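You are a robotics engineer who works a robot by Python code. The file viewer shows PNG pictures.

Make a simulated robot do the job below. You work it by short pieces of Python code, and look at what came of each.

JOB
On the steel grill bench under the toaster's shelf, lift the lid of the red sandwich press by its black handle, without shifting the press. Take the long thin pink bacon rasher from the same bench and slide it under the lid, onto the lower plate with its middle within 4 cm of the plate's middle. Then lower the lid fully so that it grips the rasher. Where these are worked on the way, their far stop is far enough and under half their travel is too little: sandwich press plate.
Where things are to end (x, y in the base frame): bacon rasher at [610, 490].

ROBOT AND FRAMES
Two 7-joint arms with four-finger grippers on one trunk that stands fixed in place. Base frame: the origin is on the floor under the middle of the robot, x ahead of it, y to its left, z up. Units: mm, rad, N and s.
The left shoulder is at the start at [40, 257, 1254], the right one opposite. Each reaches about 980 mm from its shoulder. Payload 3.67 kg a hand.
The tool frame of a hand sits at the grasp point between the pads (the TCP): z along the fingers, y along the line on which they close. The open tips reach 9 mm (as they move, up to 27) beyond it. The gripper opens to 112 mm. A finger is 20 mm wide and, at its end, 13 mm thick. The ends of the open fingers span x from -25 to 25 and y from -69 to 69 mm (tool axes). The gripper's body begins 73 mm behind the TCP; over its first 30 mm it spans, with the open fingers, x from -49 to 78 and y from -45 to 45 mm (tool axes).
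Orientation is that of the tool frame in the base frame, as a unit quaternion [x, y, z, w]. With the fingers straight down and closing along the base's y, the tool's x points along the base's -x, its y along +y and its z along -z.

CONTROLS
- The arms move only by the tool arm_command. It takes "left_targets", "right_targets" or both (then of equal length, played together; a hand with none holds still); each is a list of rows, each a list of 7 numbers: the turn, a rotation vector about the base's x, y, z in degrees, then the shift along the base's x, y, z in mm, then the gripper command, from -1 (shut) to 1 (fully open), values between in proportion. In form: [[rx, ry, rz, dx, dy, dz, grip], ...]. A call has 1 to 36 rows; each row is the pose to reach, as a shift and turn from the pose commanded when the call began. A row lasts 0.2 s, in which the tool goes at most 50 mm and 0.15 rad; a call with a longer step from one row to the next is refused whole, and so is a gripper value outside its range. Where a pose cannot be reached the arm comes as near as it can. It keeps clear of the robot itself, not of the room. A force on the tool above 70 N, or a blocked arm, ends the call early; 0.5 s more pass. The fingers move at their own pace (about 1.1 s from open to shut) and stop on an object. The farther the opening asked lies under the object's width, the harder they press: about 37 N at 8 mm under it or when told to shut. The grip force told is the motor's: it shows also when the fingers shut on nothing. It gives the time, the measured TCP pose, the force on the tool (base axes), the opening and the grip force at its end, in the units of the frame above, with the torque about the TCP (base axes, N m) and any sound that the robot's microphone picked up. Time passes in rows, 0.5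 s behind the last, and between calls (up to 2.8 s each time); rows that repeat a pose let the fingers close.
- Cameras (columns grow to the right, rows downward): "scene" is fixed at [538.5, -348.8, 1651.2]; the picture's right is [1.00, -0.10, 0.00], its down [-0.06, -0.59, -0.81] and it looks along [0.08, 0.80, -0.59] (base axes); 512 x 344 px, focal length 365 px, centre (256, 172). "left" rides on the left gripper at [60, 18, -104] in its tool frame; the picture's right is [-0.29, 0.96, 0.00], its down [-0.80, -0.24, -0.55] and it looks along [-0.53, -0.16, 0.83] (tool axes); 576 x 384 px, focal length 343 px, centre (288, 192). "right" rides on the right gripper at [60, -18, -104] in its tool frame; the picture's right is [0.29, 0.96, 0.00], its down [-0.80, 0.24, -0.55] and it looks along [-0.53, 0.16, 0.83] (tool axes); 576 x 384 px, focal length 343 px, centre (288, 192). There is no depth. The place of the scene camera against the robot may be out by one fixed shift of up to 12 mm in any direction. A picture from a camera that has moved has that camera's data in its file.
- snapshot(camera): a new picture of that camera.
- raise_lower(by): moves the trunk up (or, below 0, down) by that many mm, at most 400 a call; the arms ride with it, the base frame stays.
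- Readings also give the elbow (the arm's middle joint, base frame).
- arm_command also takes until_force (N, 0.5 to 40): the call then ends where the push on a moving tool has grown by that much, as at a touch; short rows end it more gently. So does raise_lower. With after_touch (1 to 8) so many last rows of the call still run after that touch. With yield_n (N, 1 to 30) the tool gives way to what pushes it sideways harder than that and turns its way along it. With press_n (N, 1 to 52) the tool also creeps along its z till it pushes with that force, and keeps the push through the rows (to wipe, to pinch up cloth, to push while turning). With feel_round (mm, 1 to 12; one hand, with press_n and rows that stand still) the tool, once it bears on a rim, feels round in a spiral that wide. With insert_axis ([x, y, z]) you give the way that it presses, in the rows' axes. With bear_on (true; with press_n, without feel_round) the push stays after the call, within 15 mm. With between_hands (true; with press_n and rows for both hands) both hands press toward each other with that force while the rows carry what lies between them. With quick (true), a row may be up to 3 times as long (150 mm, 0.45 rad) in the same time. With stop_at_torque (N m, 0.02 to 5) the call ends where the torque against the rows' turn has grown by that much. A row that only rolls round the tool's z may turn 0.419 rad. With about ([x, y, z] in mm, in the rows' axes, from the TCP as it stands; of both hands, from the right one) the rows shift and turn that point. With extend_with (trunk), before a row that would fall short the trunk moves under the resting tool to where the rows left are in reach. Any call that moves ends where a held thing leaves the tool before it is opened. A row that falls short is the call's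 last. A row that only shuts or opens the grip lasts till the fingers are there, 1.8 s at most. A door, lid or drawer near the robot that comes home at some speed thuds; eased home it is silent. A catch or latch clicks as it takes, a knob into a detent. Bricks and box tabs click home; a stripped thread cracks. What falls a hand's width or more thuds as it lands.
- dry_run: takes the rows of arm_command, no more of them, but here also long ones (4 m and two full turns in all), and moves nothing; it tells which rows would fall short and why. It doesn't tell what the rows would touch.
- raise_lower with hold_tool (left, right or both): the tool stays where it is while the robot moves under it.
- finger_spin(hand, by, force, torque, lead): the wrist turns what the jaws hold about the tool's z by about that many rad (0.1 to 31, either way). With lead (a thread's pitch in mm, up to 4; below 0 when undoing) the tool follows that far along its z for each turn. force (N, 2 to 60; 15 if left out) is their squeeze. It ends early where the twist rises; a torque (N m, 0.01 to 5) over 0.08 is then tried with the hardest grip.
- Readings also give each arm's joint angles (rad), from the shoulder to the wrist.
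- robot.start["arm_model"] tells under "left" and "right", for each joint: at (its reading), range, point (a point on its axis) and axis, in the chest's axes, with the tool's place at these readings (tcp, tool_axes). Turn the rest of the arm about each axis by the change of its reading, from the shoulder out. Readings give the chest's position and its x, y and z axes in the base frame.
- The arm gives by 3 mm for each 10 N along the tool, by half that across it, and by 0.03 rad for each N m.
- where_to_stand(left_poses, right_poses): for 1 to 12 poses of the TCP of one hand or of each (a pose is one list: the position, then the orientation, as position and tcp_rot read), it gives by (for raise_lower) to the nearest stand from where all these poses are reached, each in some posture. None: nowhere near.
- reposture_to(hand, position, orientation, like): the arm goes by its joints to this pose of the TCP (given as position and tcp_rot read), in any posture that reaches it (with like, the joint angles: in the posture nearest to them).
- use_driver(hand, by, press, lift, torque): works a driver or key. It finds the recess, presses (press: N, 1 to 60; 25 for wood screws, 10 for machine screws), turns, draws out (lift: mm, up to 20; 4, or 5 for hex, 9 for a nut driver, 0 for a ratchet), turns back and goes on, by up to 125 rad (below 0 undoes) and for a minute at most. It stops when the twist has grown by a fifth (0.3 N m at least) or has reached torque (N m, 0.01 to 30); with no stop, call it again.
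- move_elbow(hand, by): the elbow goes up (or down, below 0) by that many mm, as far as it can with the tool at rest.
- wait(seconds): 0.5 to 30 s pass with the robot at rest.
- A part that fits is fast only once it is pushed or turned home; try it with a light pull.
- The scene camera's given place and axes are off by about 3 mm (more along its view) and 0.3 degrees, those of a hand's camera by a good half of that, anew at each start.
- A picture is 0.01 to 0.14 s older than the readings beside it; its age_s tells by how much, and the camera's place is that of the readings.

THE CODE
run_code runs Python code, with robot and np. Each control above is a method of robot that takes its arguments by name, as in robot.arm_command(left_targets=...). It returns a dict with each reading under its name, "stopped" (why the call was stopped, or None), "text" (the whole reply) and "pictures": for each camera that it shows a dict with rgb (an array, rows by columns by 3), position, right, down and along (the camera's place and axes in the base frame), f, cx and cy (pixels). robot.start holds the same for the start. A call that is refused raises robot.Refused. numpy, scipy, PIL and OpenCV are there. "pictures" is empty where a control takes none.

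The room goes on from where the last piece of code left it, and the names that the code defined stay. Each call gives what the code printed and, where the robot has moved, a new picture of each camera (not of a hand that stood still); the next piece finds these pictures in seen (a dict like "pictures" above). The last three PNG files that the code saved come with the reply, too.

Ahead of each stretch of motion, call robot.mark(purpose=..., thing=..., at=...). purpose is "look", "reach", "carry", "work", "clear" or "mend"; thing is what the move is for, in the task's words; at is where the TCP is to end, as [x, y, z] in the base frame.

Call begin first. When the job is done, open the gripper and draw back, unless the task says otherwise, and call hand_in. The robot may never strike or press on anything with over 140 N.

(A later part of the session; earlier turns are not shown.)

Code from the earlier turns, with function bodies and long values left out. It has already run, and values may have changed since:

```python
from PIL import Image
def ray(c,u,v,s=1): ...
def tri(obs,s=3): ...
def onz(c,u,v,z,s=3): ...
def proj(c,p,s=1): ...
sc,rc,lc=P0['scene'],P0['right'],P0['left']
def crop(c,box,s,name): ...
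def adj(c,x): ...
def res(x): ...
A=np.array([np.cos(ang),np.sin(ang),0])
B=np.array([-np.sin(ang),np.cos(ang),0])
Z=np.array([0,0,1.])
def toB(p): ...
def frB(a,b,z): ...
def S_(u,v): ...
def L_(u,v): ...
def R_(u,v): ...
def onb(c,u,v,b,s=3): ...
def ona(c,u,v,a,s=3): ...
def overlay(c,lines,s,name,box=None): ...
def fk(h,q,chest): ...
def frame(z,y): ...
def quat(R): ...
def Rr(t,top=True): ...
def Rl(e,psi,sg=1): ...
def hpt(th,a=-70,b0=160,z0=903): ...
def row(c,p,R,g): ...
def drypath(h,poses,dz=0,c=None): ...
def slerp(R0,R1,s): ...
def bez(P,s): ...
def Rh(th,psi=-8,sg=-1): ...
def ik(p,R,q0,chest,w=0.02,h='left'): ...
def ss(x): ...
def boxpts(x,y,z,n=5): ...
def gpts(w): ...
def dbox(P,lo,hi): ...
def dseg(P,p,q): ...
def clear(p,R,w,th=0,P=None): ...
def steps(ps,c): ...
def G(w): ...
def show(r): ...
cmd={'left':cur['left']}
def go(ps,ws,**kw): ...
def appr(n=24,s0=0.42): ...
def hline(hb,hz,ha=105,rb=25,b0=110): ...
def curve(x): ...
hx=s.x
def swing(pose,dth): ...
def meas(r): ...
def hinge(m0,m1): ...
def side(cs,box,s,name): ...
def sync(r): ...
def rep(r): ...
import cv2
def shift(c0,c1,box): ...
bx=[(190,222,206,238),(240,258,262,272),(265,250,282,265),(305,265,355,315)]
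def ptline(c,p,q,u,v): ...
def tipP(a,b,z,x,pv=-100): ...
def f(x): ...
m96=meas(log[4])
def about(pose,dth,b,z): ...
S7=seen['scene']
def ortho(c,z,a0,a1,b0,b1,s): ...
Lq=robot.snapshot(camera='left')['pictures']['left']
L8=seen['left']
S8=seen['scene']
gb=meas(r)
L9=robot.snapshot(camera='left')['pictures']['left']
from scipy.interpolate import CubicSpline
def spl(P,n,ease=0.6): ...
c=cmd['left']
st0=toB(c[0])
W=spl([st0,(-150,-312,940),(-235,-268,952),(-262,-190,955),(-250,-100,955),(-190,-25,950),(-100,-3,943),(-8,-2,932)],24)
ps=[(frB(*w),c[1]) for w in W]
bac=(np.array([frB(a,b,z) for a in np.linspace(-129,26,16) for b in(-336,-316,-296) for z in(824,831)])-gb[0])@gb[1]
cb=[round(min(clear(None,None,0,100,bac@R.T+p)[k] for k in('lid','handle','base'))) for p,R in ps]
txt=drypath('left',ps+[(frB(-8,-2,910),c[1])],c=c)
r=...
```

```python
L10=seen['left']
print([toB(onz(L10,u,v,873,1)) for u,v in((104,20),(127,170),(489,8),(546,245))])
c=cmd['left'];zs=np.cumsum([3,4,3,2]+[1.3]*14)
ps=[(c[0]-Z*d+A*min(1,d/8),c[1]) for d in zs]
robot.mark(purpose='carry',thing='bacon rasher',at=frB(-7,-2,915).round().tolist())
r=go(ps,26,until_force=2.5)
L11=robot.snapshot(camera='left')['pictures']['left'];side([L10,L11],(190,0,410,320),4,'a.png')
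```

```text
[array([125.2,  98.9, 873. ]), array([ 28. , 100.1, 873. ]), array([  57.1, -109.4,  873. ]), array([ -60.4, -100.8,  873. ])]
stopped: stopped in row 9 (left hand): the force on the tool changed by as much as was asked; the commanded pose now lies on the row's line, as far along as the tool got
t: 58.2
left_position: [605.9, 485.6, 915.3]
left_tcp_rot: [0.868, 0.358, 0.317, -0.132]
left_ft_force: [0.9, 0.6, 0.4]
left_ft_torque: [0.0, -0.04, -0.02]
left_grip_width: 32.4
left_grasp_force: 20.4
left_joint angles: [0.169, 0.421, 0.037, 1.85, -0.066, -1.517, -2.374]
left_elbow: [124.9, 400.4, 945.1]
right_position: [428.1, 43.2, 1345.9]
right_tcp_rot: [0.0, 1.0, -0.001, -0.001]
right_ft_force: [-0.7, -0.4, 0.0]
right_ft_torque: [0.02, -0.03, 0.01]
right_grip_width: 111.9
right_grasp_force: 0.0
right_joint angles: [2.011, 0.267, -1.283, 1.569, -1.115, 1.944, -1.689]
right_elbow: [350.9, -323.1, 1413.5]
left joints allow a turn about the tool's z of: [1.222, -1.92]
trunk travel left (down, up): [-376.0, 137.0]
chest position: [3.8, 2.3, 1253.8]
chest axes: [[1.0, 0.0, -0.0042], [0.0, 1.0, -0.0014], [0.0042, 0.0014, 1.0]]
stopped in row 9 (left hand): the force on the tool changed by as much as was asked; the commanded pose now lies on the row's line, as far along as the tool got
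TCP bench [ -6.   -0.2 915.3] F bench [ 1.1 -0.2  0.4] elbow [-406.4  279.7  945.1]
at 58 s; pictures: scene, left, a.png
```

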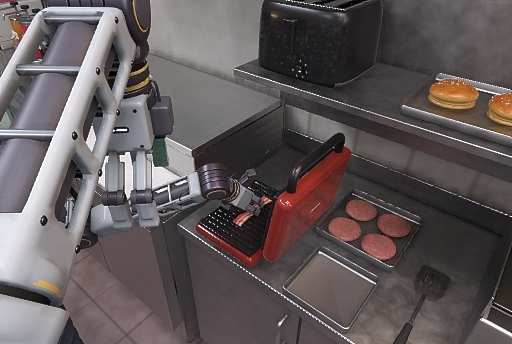

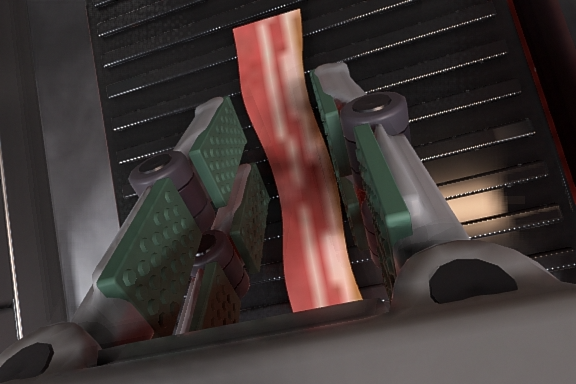

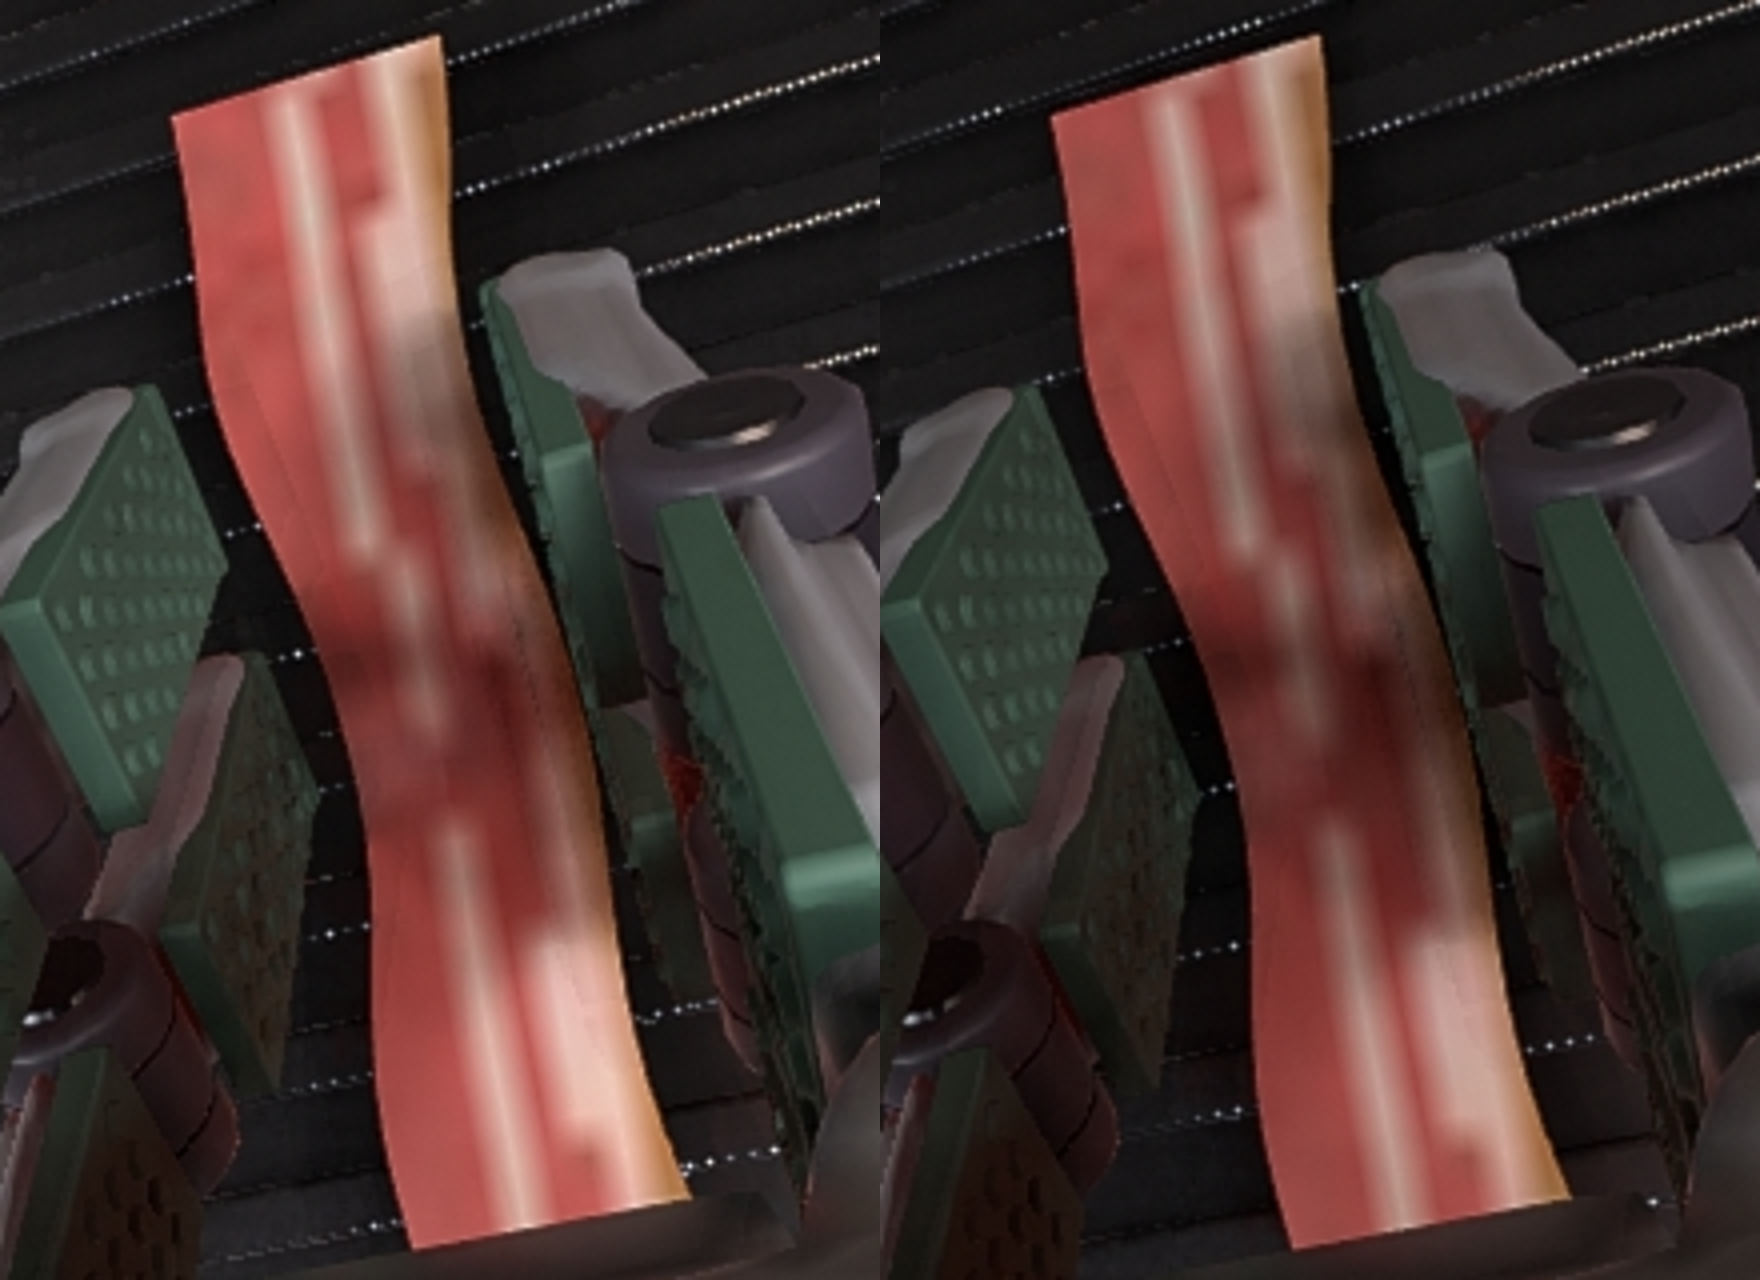

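```python
m=sync(r);c=cmd['left'];st0=toB(c[0])
hp=swing(m96,3.7);pre2=hp[0]-88*A+Z*1
print(toB(hp[0]))
ps=[c,c,(c[0]+Z*8,c[1])]
W=spl([st0+[0,0,8],(-25,0,975),(-120,-12,1055),(-205,-85,1140),(-205,-165,1172),toB(pre2)],17,0.5)
for i,w in enumerate(W):
    s=(i+1)/len(W);ps.append((frB(*w),slerp(c[1],hp[1],ss((s-0.1)/0.9))))
ws=[44,52]+[52]*(len(ps)-2)
st=steps(ps,c).max(0);print(st.round(3).tolist())
cl=[round(min(clear(p,R,52,100)[k] for k in('lid','handle'))) for p,R in ps];print(cl)
txt=drypath('left',ps+[hp]+[swing(hp,-t) for t in(15,30,45,60,75,90,100)],c=c);print(txt)
```

```text
[ -97.9 -191.8 1172.6]
[32.856, 0.1]
[69, 69, 69, 71, 74, 78, 81, 82, 82, 79, 76, 73, 63, 52, 43, 39, 37, 32, 25, 19]
every row is in reach
at 58 s; pictures: scene
```

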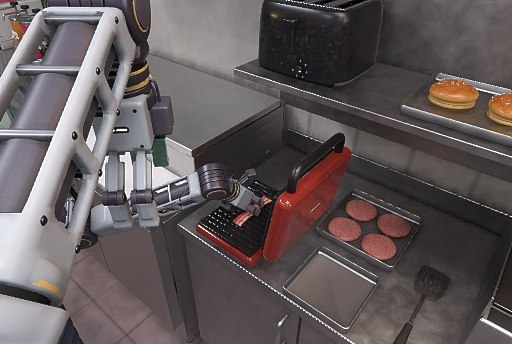

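```python
robot.mark(purpose='clear',thing='bacon rasher',at=ps[6][0].round().tolist())
r=go(ps[:7],ws[:7])
L12=robot.snapshot(camera='left')['pictures']['left'];S12=robot.snapshot(camera='scene')['pictures']['scene']
im=ortho(L12,883,-160,160,-140,140,3)
cv2.drawMarker(im,(140*3,160*3),(0,255,255),cv2.MARKER_CROSS,30,1);Image.fromarray(im).save('a.png')
rest=(ps[7:],ws[7:])
```

```text
stopped: None
t: 60.5
left_position: [580.4, 457.9, 998.9]
left_tcp_rot: [0.859, 0.352, 0.342, -0.145]
left_ft_force: [0.1, -0.2, 0.4]
left_ft_torque: [0.0, -0.02, -0.03]
left_grip_width: 51.5
left_grasp_force: 0.0
left_joint angles: [0.195, 0.447, 0.019, 2.049, -0.089, -1.698, -2.384]
left_elbow: [130.9, 409.8, 948.7]
right_position: [427.8, 42.8, 1346.1]
right_tcp_rot: [0.0, 1.0, -0.001, -0.001]
right_ft_force: [0.1, -0.6, 0.4]
right_ft_torque: [-0.03, 0.01, 0.02]
right_grip_width: 111.9
right_grasp_force: 0.1
right_joint angles: [2.011, 0.267, -1.285, 1.569, -1.115, 1.944, -1.689]
right_elbow: [350.9, -323.1, 1413.5]
left joints allow a turn about the tool's z of: [1.222, -1.745]
trunk travel left (down, up): [-376.0, 137.0]
chest position: [3.5, 1.9, 1254.0]
chest axes: [[1.0, 0.0, -0.0039], [0.0, 1.0, -0.0011], [0.0039, 0.0011, 1.0]]
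TCP bench [-43.6  -1.8 998.9] F bench [-0.1 -0.2  0.4] elbow [-395.5  282.1  948.7]
at 61 s; pictures: scene, left, a.png
```

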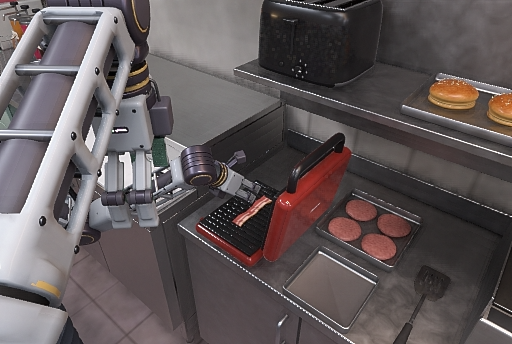

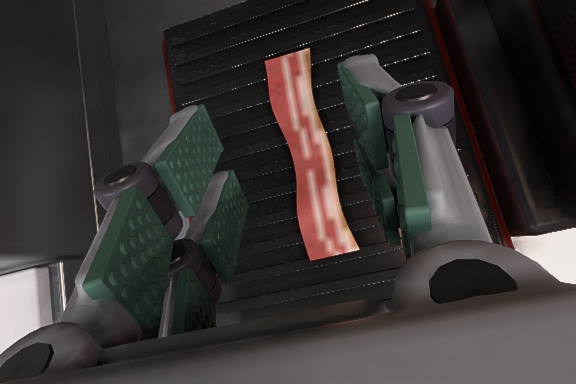

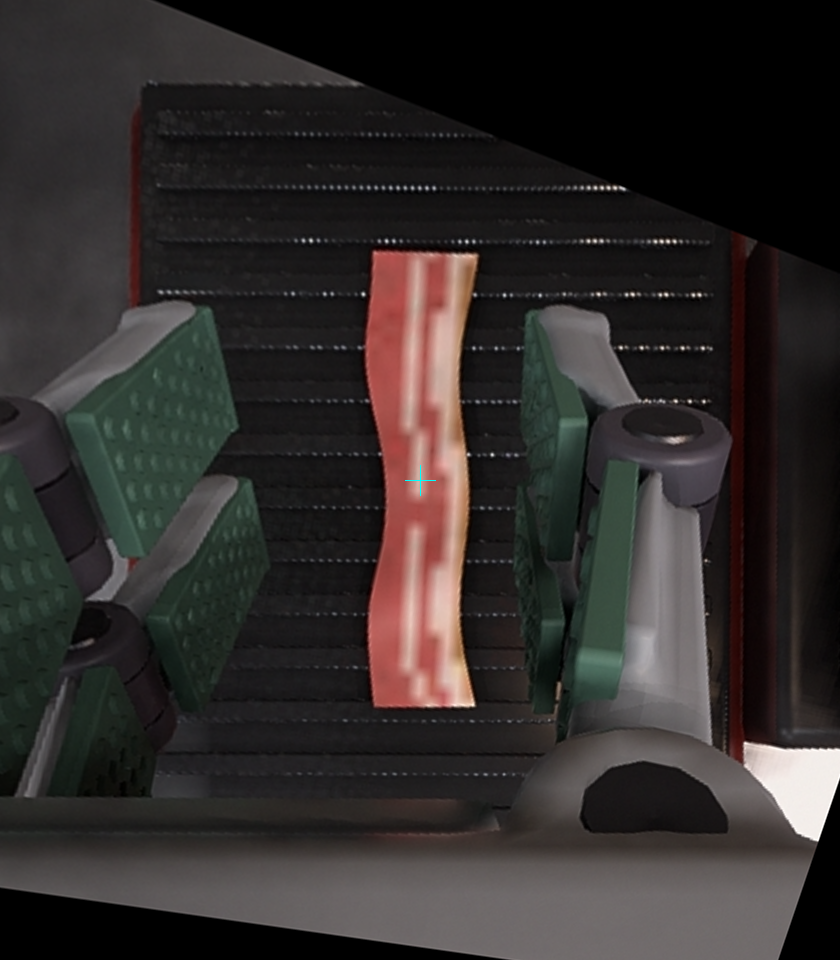

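```python
robot.mark(purpose='reach',thing='black handle of the sandwich press',at=hp[0].round().tolist())
r=go(*rest)
L13=robot.snapshot(camera='left')['pictures']['left']
C=curve(hx)[0][::6]
overlay(L13,[[swing((p,np.eye(3)),t)[0] for p in C] for t in(98,100,102)],5,'a.png',(180,0,440,330))
```

```text
stopped: None
t: 64.2
left_position: [612.9, 222.1, 1174.4]
left_tcp_rot: [0.609, 0.23, 0.689, -0.317]
left_ft_force: [-0.4, 0.2, 0.3]
left_ft_torque: [0.0, 0.0, 0.01]
left_grip_width: 51.5
left_grasp_force: 0.0
left_joint angles: [0.48, 0.29, -0.7, 1.974, -1.164, -1.602, -2.185]
left_elbow: [220.0, 339.8, 962.9]
right_position: [428.2, 41.2, 1346.1]
right_tcp_rot: [0.0, 1.0, -0.001, -0.001]
right_ft_force: [-0.8, 0.3, 0.0]
right_ft_torque: [0.0, -0.02, -0.02]
right_grip_width: 111.9
right_grasp_force: 0.2
right_joint angles: [2.012, 0.267, -1.283, 1.569, -1.115, 1.946, -1.689]
right_elbow: [350.0, -318.8, 1410.2]
left joints allow a turn about the tool's z of: [1.047, -5.236]
trunk travel left (down, up): [-376.0, 137.0]
chest position: [4.0, 0.1, 1253.2]
chest axes: [[1.0, 0.0, -0.0044], [0.0, 1.0, -0.0004], [0.0044, 0.0004, 1.0]]
TCP bench [-187.4 -191.5 1174.4] F bench [-0.1  0.4  0.3] elbow [-382.   169.6  962.9]
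at 64 s; pictures: scene, left, a.png
```

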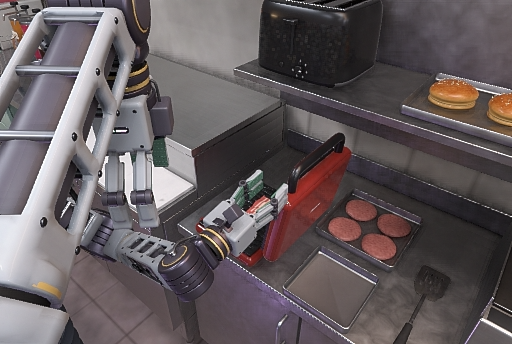

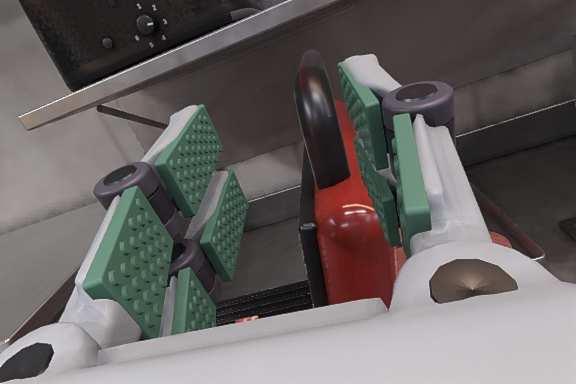

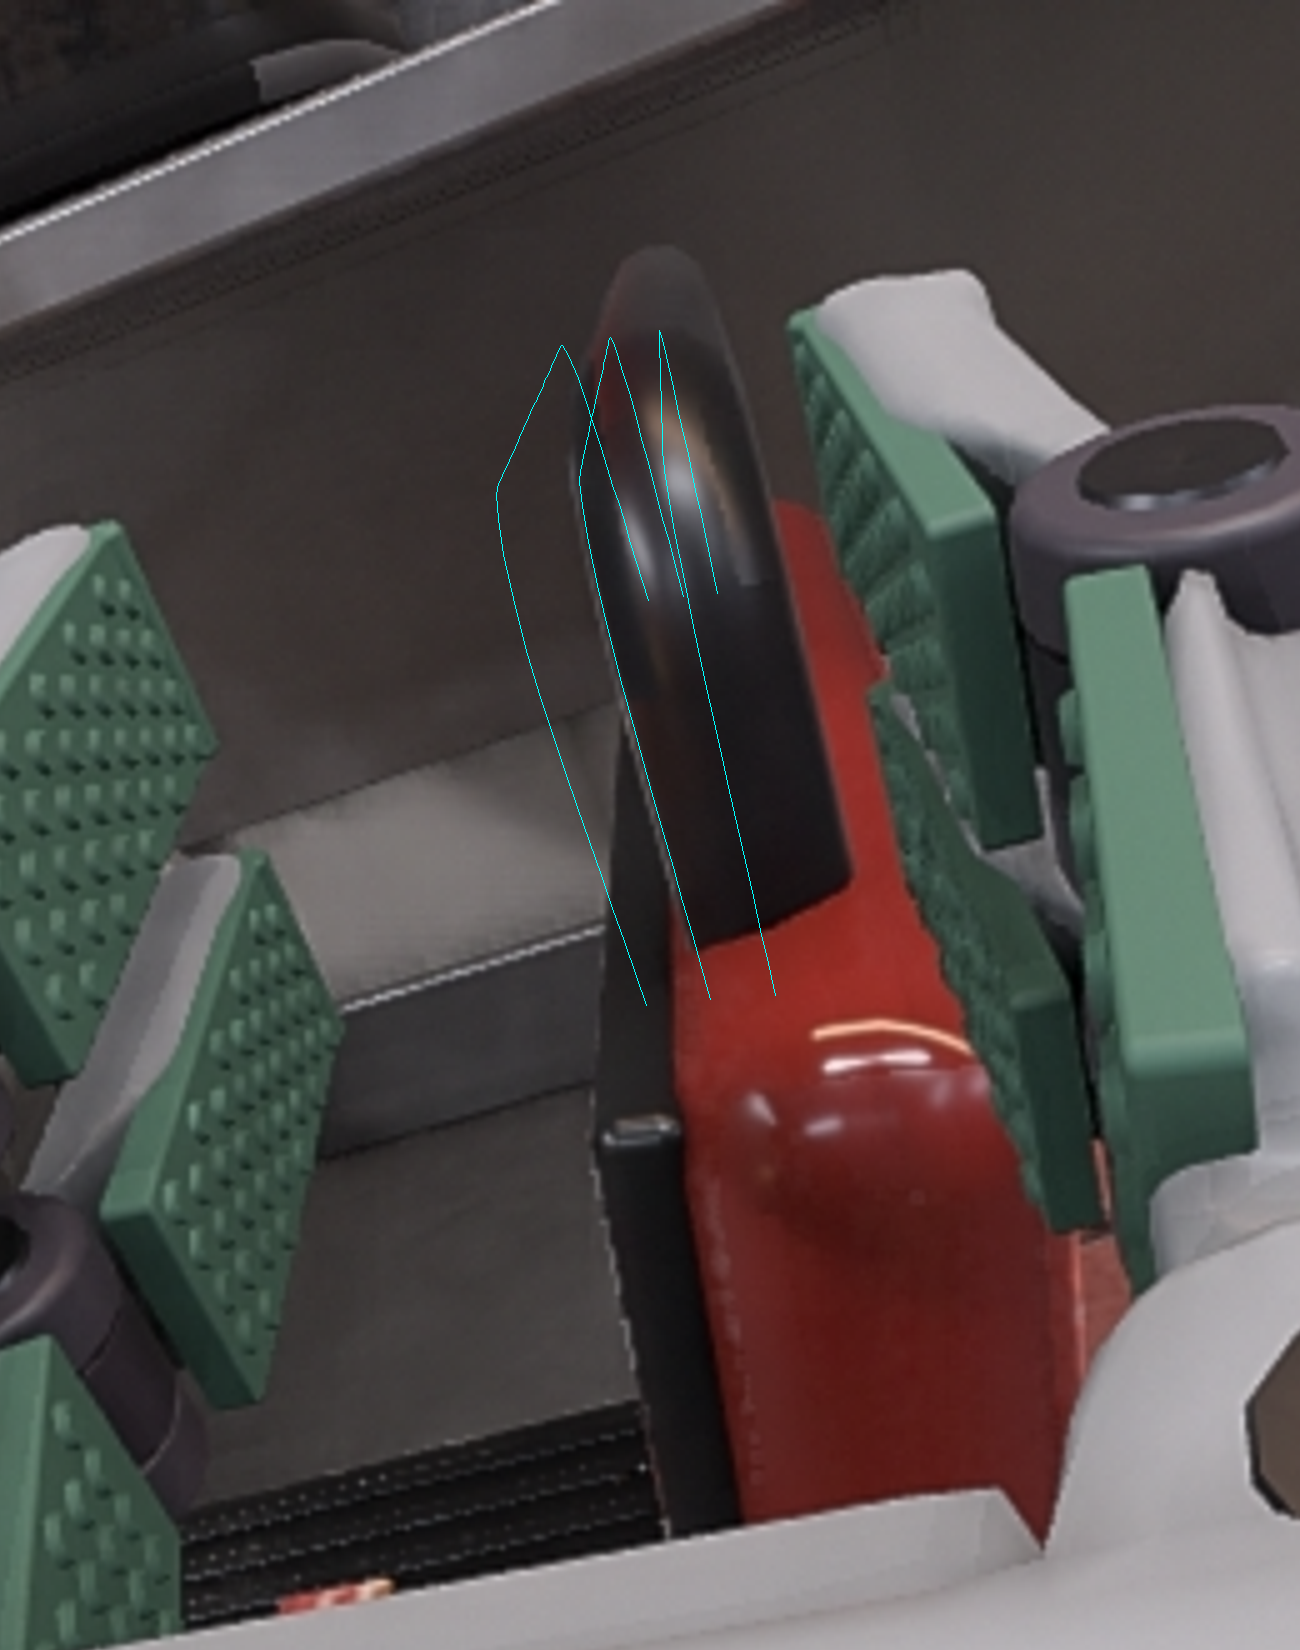

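```python
hp=swing(m96,5.5);hp=(hp[0]-Z*0.5+A*0.8,hp[1]);print(toB(hp[0]))
pa,Ra=cmd['left'];d=toB(hp[0])-toB(pa)
fr=[0.15,0.38,0.62,0.82,0.95,1.0]
ps=[(pa+A*d[0]*f+(B*d[1]+Z*d[2])*min(1,f*2.5),slerp(Ra,hp[1],min(1,f*2))) for f in fr]
ps+=[ps[-1]]*2
robot.mark(purpose='reach',thing='black handle of the sandwich press',at=hp[0].round().tolist())
r=go(ps,[50,48,46,44,42,40,17,17]);th=rep(r)
```

```text
[ -97.1 -200.5 1170.1]
stopped: None
t: 66.6
left_position: [685.3, 278.3, 1170.0]
left_tcp_rot: [0.615, 0.22, 0.685, -0.322]
left_ft_force: [1.2, 0.1, 0.7]
left_mean force: [1.7, -0.23, 0.14]
left_ft_torque: [0.0, -0.03, 0.11]
left_grip_width: 21.8
left_grasp_force: 21.9
left_joint angles: [0.552, 0.335, -0.6, 1.815, -1.047, -1.456, -2.131]
left_elbow: [239.5, 354.1, 981.7]
right_position: [428.4, 41.6, 1346.0]
right_tcp_rot: [0.0, 1.0, -0.001, -0.001]
right_ft_force: [0.3, -0.4, -0.2]
right_mean force: [0.25, 0.25, 0.44]
right_ft_torque: [0.0, 0.01, 0.01]
right_grip_width: 111.9
right_grasp_force: 0.0
right_joint angles: [2.012, 0.267, -1.283, 1.569, -1.115, 1.946, -1.688]
right_elbow: [350.0, -318.8, 1410.2]
left joints allow a turn about the tool's z of: [2.094, -5.236]
trunk travel left (down, up): [-376.0, 137.0]
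chest position: [4.5, 1.1, 1254.6]
chest axes: [[1.0, -0.0001, -0.005], [0.0001, 1.0, -0.0006], [0.005, 0.0006, 1.0]]
TCP bench [ -96.4 -202.9 1170. ] F bench [ 0.9 -0.8  0.7] elbow [-358.1  165.9  981.7]
lid angle 101.6 hinge [-134.2  894.7] radius 283.9 Frad 0.5 Ftan 1.3 Fa 1.0 T [-0.02, -0.02, 0.11]
at 67 s; pictures: scene, left
```

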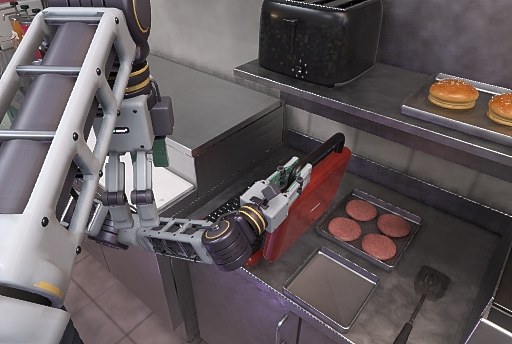

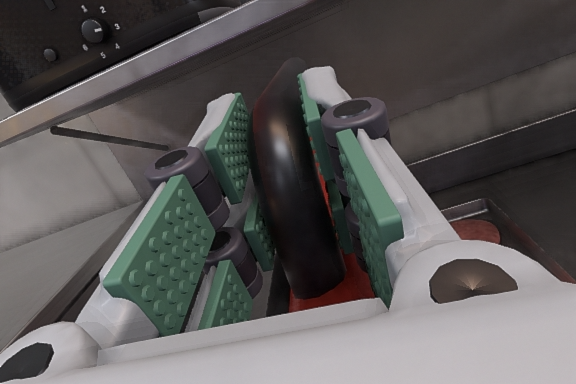

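```python
HB,HZ=-133,895
m=sync(r);grip1=m
d=np.r_[0.6,1.4,2.2,[3.05]*29,2.0,1.0];ts=np.cumsum(d)*(95.6/d.sum())
ps=[swing(cmd['left'],-t) for t in ts];print(len(ps),toB(ps[-1][0]),toB(swing(m,-101.6)[0]))
txt=drypath('left',ps,c=cmd['left']);print(txt)
if txt.startswith('every'):
    robot.mark(purpose='work',thing='lid of the sandwich press',at=swing(m,-101.6)[0].round().tolist())
    r=go(ps,17,yield_n=4);th=rep(r)
    S14=robot.snapshot(camera='scene')['pictures']['scene'];print([shift(sc,S14,b) for b in bx])
```

```text
34 [-96.6 147.4 937.7] [-96.4 150.4 908.2]
every row is in reach
stopped: None
t: 73.8
left_position: [439.1, 524.6, 930.9]
left_tcp_rot: [0.219, 0.67, 0.67, 0.233]
left_ft_force: [-2.6, 2.5, -3.5]
left_ft_torque: [-0.03, -0.18, 0.08]
left_grip_width: 21.8
left_grasp_force: 21.2
left_joint angles: [-0.52, 0.337, 0.093, 2.117, -1.227, -1.018, -0.007]
left_elbow: [-99.5, 377.3, 954.4]
right_position: [428.1, 44.0, 1346.7]
right_tcp_rot: [0.0, 1.0, -0.001, -0.001]
right_ft_force: [0.1, 0.0, -0.4]
right_ft_torque: [0.0, -0.01, 0.01]
right_grip_width: 111.9
right_grasp_force: 0.1
right_joint angles: [2.011, 0.269, -1.285, 1.567, -1.117, 1.946, -1.693]
right_elbow: [350.2, -319.7, 1412.4]
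left joints allow a turn about the tool's z of: [3.316, -3.142]
trunk travel left (down, up): [-376.0, 137.0]
chest position: [5.0, 2.6, 1253.1]
chest axes: [[1.0, 0.0, -0.0028], [0.0, 1.0, -0.0019], [0.0028, 0.0019, 1.0]]
TCP bench [-96.4 145.3 930.9] F bench [-0.1  3.6 -3.5] elbow [-581.4  422.   954.4]
lid angle 5.1 hinge [-122.7  874.5] radius 280.6 Frad 3.1 Ftan -3.9 Fa -0.1 T [-0.15, -0.11, 0.08]
[(0.0, -0.125, 0.96), (0.0, -0.125, 0.98), (0.0, 0.125, 0.97), (-6.25, -4.0, 0.22)]
at 74 s; pictures: scene, left
```

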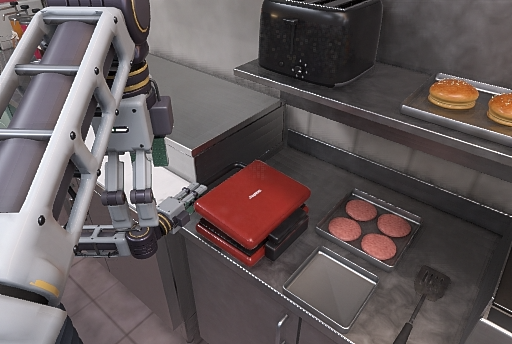

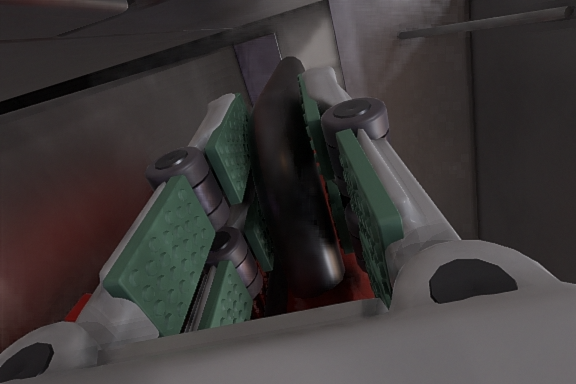

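```python
m=sync(r)
ts=np.cumsum([0.5,0.7,0.7,0.6,0.5]+[0.3]*15)
ps=[swing((m[0]+B*0.5,m[1]),-t) for t in ts]
robot.mark(purpose='work',thing='lid of the sandwich press',at=swing(m,-5.1)[0].round().tolist())
r=go(ps,17,until_force=8);th=rep(r)
```

```text
stopped: stopped in row 14 (left hand): the force on the tool changed by as much as was asked; the commanded pose now lies on the row's line, as far along as the tool got
t: 77.2
left_position: [436.8, 526.6, 907.3]
left_tcp_rot: [0.192, 0.684, 0.654, 0.259]
left_ft_force: [-0.4, 2.7, -2.1]
left_ft_torque: [0.06, -0.19, 0.01]
left_grip_width: 21.8
left_grasp_force: 22.1
left_joint angles: [-0.518, 0.314, 0.089, 2.068, -1.26, -0.995, 0.124]
left_elbow: [-100.1, 368.2, 948.2]
right_position: [427.4, 43.3, 1346.5]
right_tcp_rot: [0.0, 1.0, -0.001, -0.001]
right_ft_force: [-0.3, 0.0, 0.2]
right_ft_torque: [0.0, 0.01, 0.02]
right_grip_width: 111.9
right_grasp_force: 0.1
right_joint angles: [2.011, 0.267, -1.285, 1.566, -1.117, 1.946, -1.693]
right_elbow: [348.3, -317.8, 1411.0]
left joints allow a turn about the tool's z of: [3.491, -2.967]
trunk travel left (down, up): [-376.0, 138.0]
chest position: [4.2, 2.4, 1254.6]
chest axes: [[1.0, -0.0001, -0.0033], [0.0001, 1.0, -0.0018], [0.0033, 0.0018, 1.0]]
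stopped in row 14 (left hand): the force on the tool changed by as much as was asked; the commanded pose now lies on the row's line, as far along as the tool got
TCP bench [-96.6 148.4 907.3] F bench [ 1.6  2.2 -2.1] elbow [-588.2  416.   948.2]
lid angle 0.2 hinge [-11.4 612.5] radius 281.6 Frad 2.1 Ftan -2.2 Fa 1.6 T [-0.09, -0.18, 0.01]
at 77 s; pictures: scene, left
```

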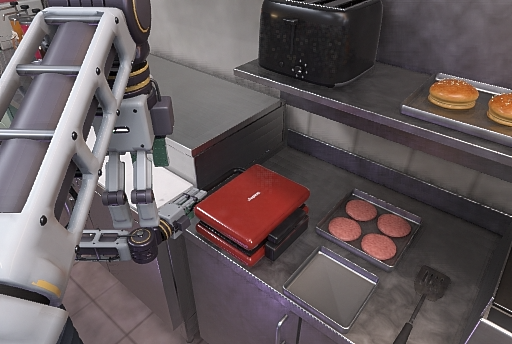

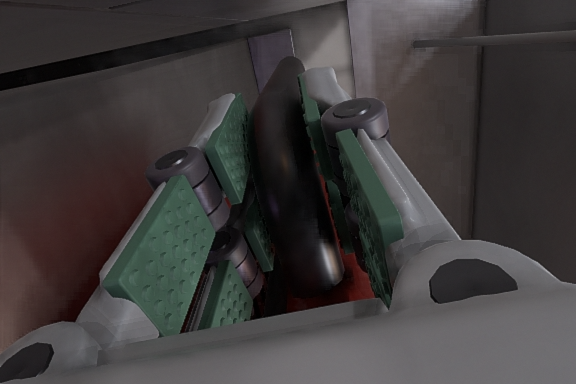

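```python
m=sync(r);c=cmd['left'];s0=toB(m[0])
W=[s0,s0,s0+[-10,1,0],s0+[-32,2,0],s0+[-58,1,-1],s0+[-82,-3,-8],s0+[-102,-9,-20],s0+[-116,-14,-30],s0+[-122,-17,-35],s0+[-122,-17,-35]]
ps=[(frB(*w),c[1]) for w in W];ws=[36,44,44,44,46,60,80,100,112,112]
print([{k:round(v) for k,v in clear(p,R,w).items() if k in('lid','base','bench','next')} for (p,R),w in zip(ps,ws)])
txt=drypath('left',ps,c=c);print(txt)
if txt.startswith('every'):
    robot.mark(purpose='clear',thing='black handle of the sandwich press',at=ps[-1][0].round().tolist())
    r=go(ps,ws)
    L15=robot.snapshot(camera='left')['pictures']['left'];S15=robot.snapshot(camera='scene')['pictures']['scene']
    print(toB(L15['position']),[shift(sc,S15,b) for b in bx[:3]+[(215,170,300,235)]],proj(L15,frB(-77,0,882)),proj(L15,frB(77,0,882)))
    crop(L15,(200,60,440,330),5,'a.png');side([sc,S15],(180,145,325,275),6,'b.png')
```

```text
[{'lid': 3, 'base': 1, 'bench': 43, 'next': 11}, {'lid': 3, 'base': 1, 'bench': 39, 'next': 11}, {'lid': 4, 'base': 2, 'bench': 39, 'next': 11}, {'lid': 8, 'base': 7, 'bench': 39, 'next': 11}, {'lid': 10, 'base': 10, 'bench': 42, 'next': 25}, {'lid': 11, 'base': 8, 'bench': 34, 'next': 46}, {'lid': 24, 'base': 21, 'bench': 23, 'next': 54}, {'lid': 36, 'base': 35, 'bench': 30, 'next': 60}, {'lid': 42, 'base': 41, 'bench': 36, 'next': 63}, {'lid': 42, 'base': 41, 'bench': 36, 'next': 63}]
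every row is in reach
stopped: None
t: 80.3
left_position: [364.1, 426.6, 871.1]
left_tcp_rot: [0.194, 0.685, 0.652, 0.26]
left_ft_force: [0.4, -0.5, -0.3]
left_ft_torque: [-0.03, -0.02, 0.0]
left_grip_width: 112.0
left_grasp_force: 0.0
left_joint angles: [-0.693, 0.209, -0.108, 2.129, -1.541, -1.126, 0.274]
left_elbow: [-155.7, 323.1, 969.4]
right_position: [427.9, 42.2, 1346.5]
right_tcp_rot: [0.0, 1.0, -0.001, -0.001]
right_ft_force: [-0.7, 0.5, -0.5]
right_ft_torque: [0.03, 0.01, -0.03]
right_grip_width: 111.9
right_grasp_force: 0.0
right_joint angles: [2.011, 0.265, -1.285, 1.564, -1.119, 1.946, -1.695]
right_elbow: [348.3, -317.8, 1411.0]
left joints allow a turn about the tool's z of: [3.316, -2.618]
trunk travel left (down, up): [-376.0, 138.0]
chest position: [3.2, 0.9, 1254.2]
chest axes: [[1.0, 0.0, -0.0027], [0.0, 1.0, -0.0009], [0.0027, 0.0009, 1.0]]
TCP bench [-218.7  129.   871.1] F bench [-0.1 -0.6 -0.3] elbow [-659.4  423.4  969.4]
[-328.9  177.3  883.6] [(0.0, -0.125, 0.97), (0.0, -0.125, 0.98), (0.0, 0.125, 0.97), (0.125, 0.0, 1.0)] [333.5 243.5] [323.7 174.2]
at 80 s; pictures: scene, left, a.png, b.png
```

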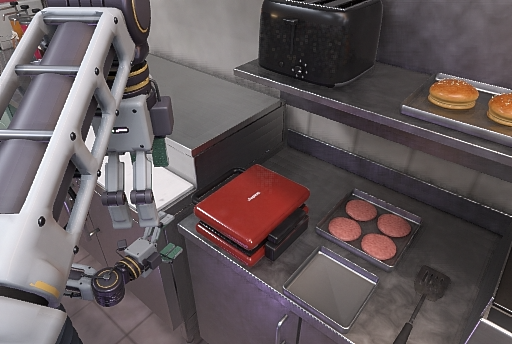

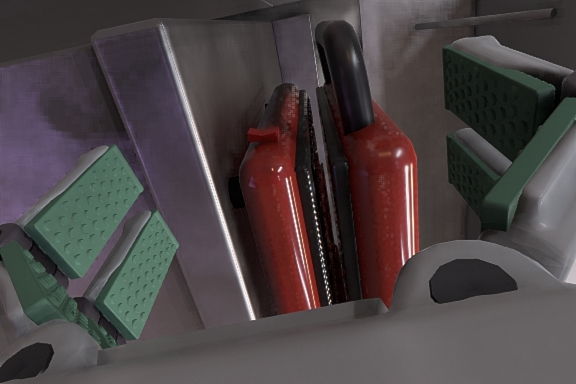

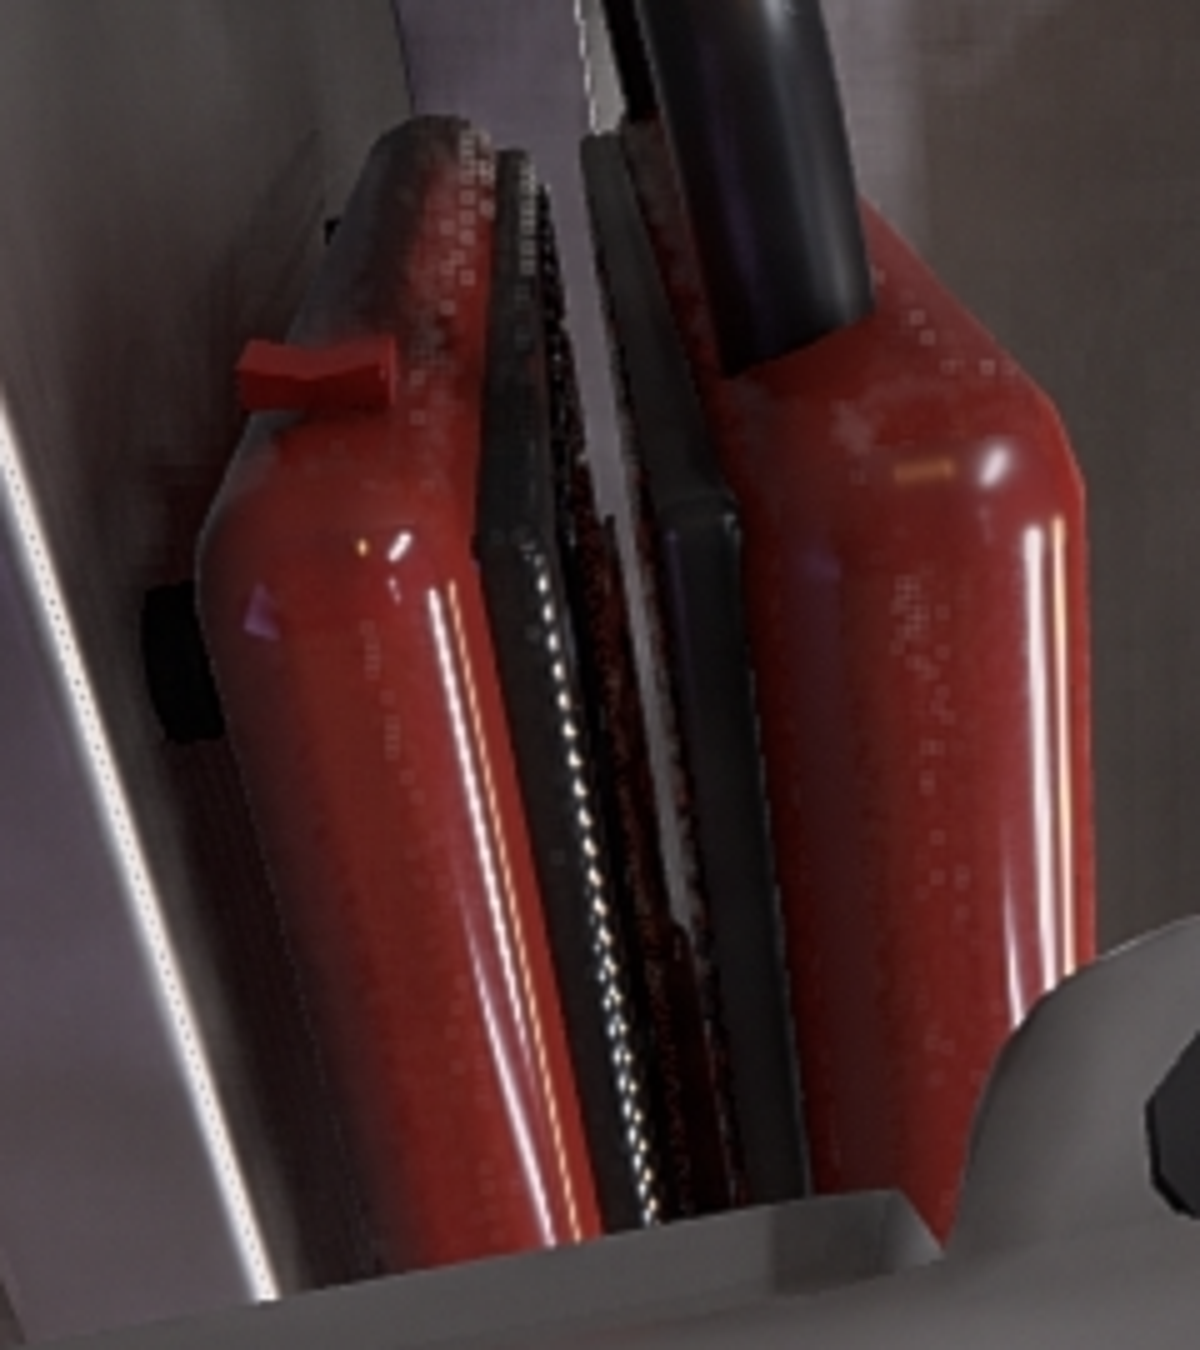

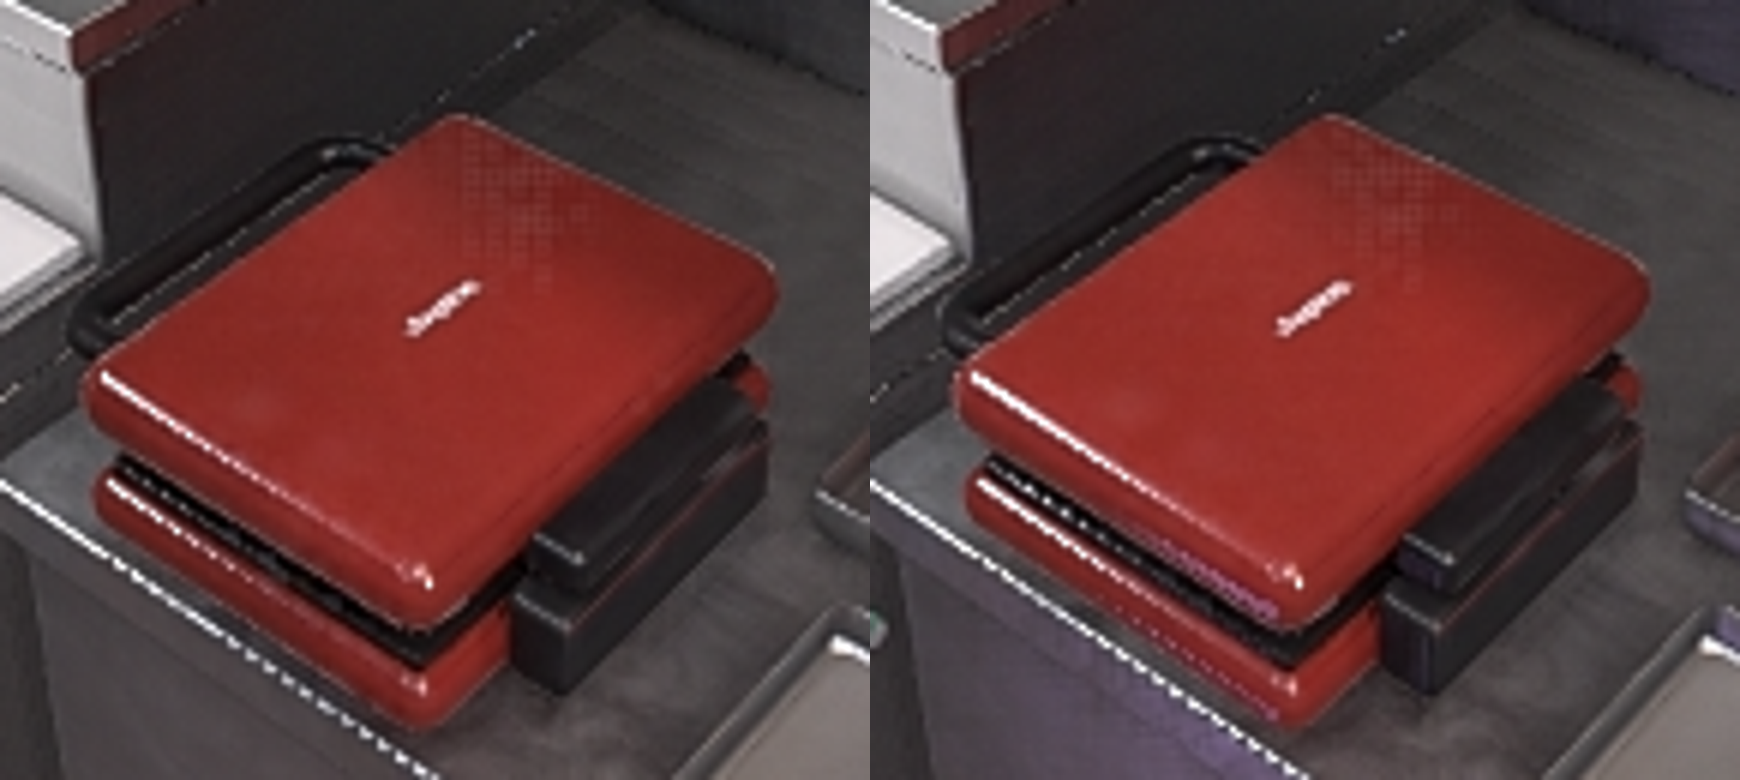

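```python
avg=np.mean([robot.snapshot(camera='left')['pictures']['left']['rgb'].astype(float) for _ in range(4)],axis=0)
Lb=dict(L15,rgb=(255*(avg/255)**0.45).astype(np.uint8))
overlay(Lb,[[frB(-77,18,879)],[frB(77,18,879)],[frB(-77,-18,879)]],9,'a.png',(290,130,380,300))
for u,v in((321.5,165),(325,165),(335.5,243),(339,243)): print(onb(L15,u,v,18,1))
print([shift(sc,S15,b) for b in[(282,270,312,300),(355,265,385,300),(320,195,420,265),(400,265,450,330)]])
```

```text
[ 65.   18.  881.1]
[ 63.2  18.  885.3]
[-102.2   18.   883.8]
[-102.8   18.   886.5]
[(0.125, -0.125, 0.87), (0.0, 0.125, 0.94), (0.0, 0.0, 0.99), (0.0, 0.0, 1.0)]
at 80 s; pictures: a.png
```

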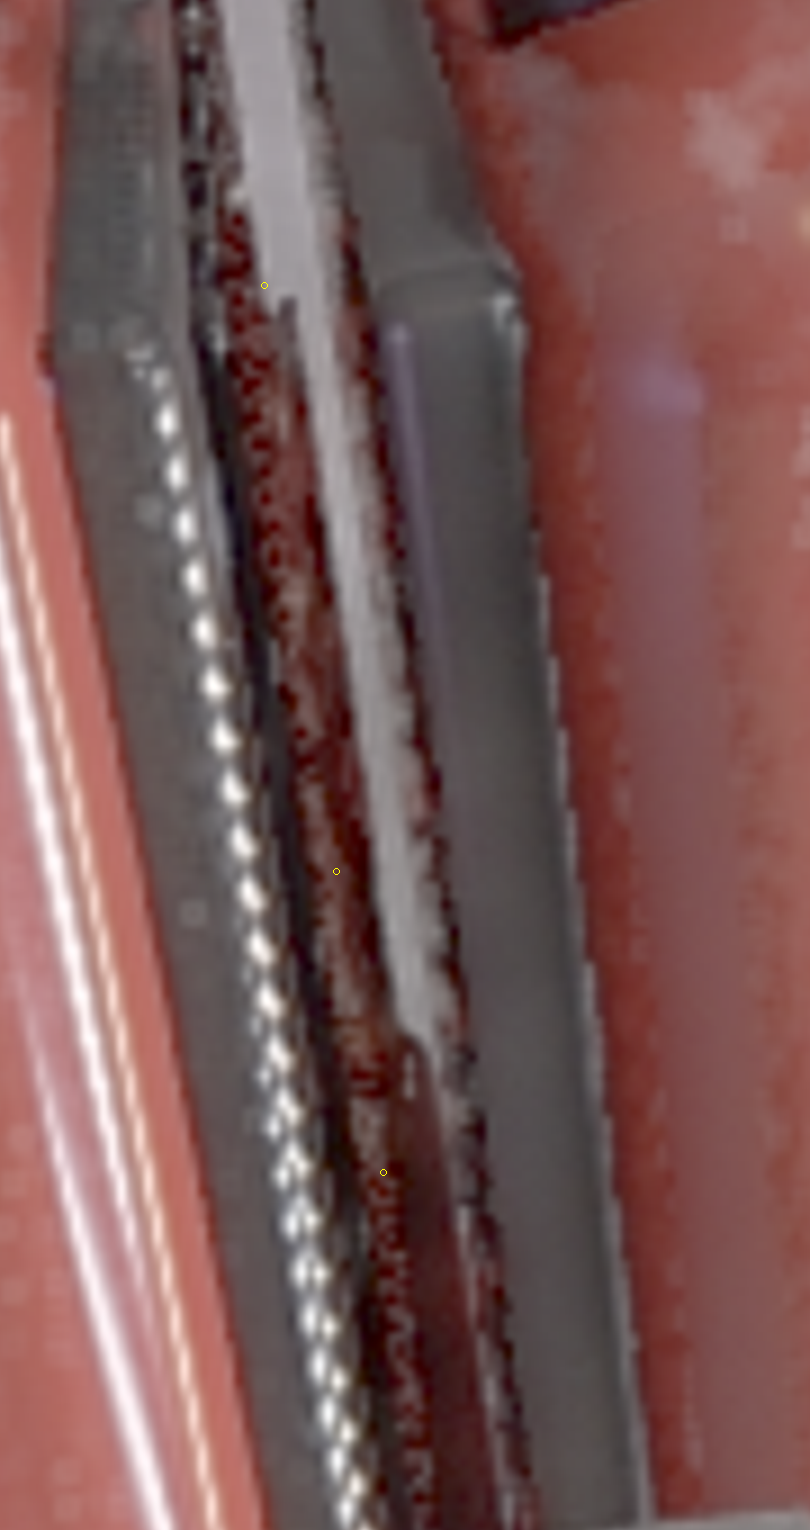

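Request:
hand_in()

```text
Handed in.
```

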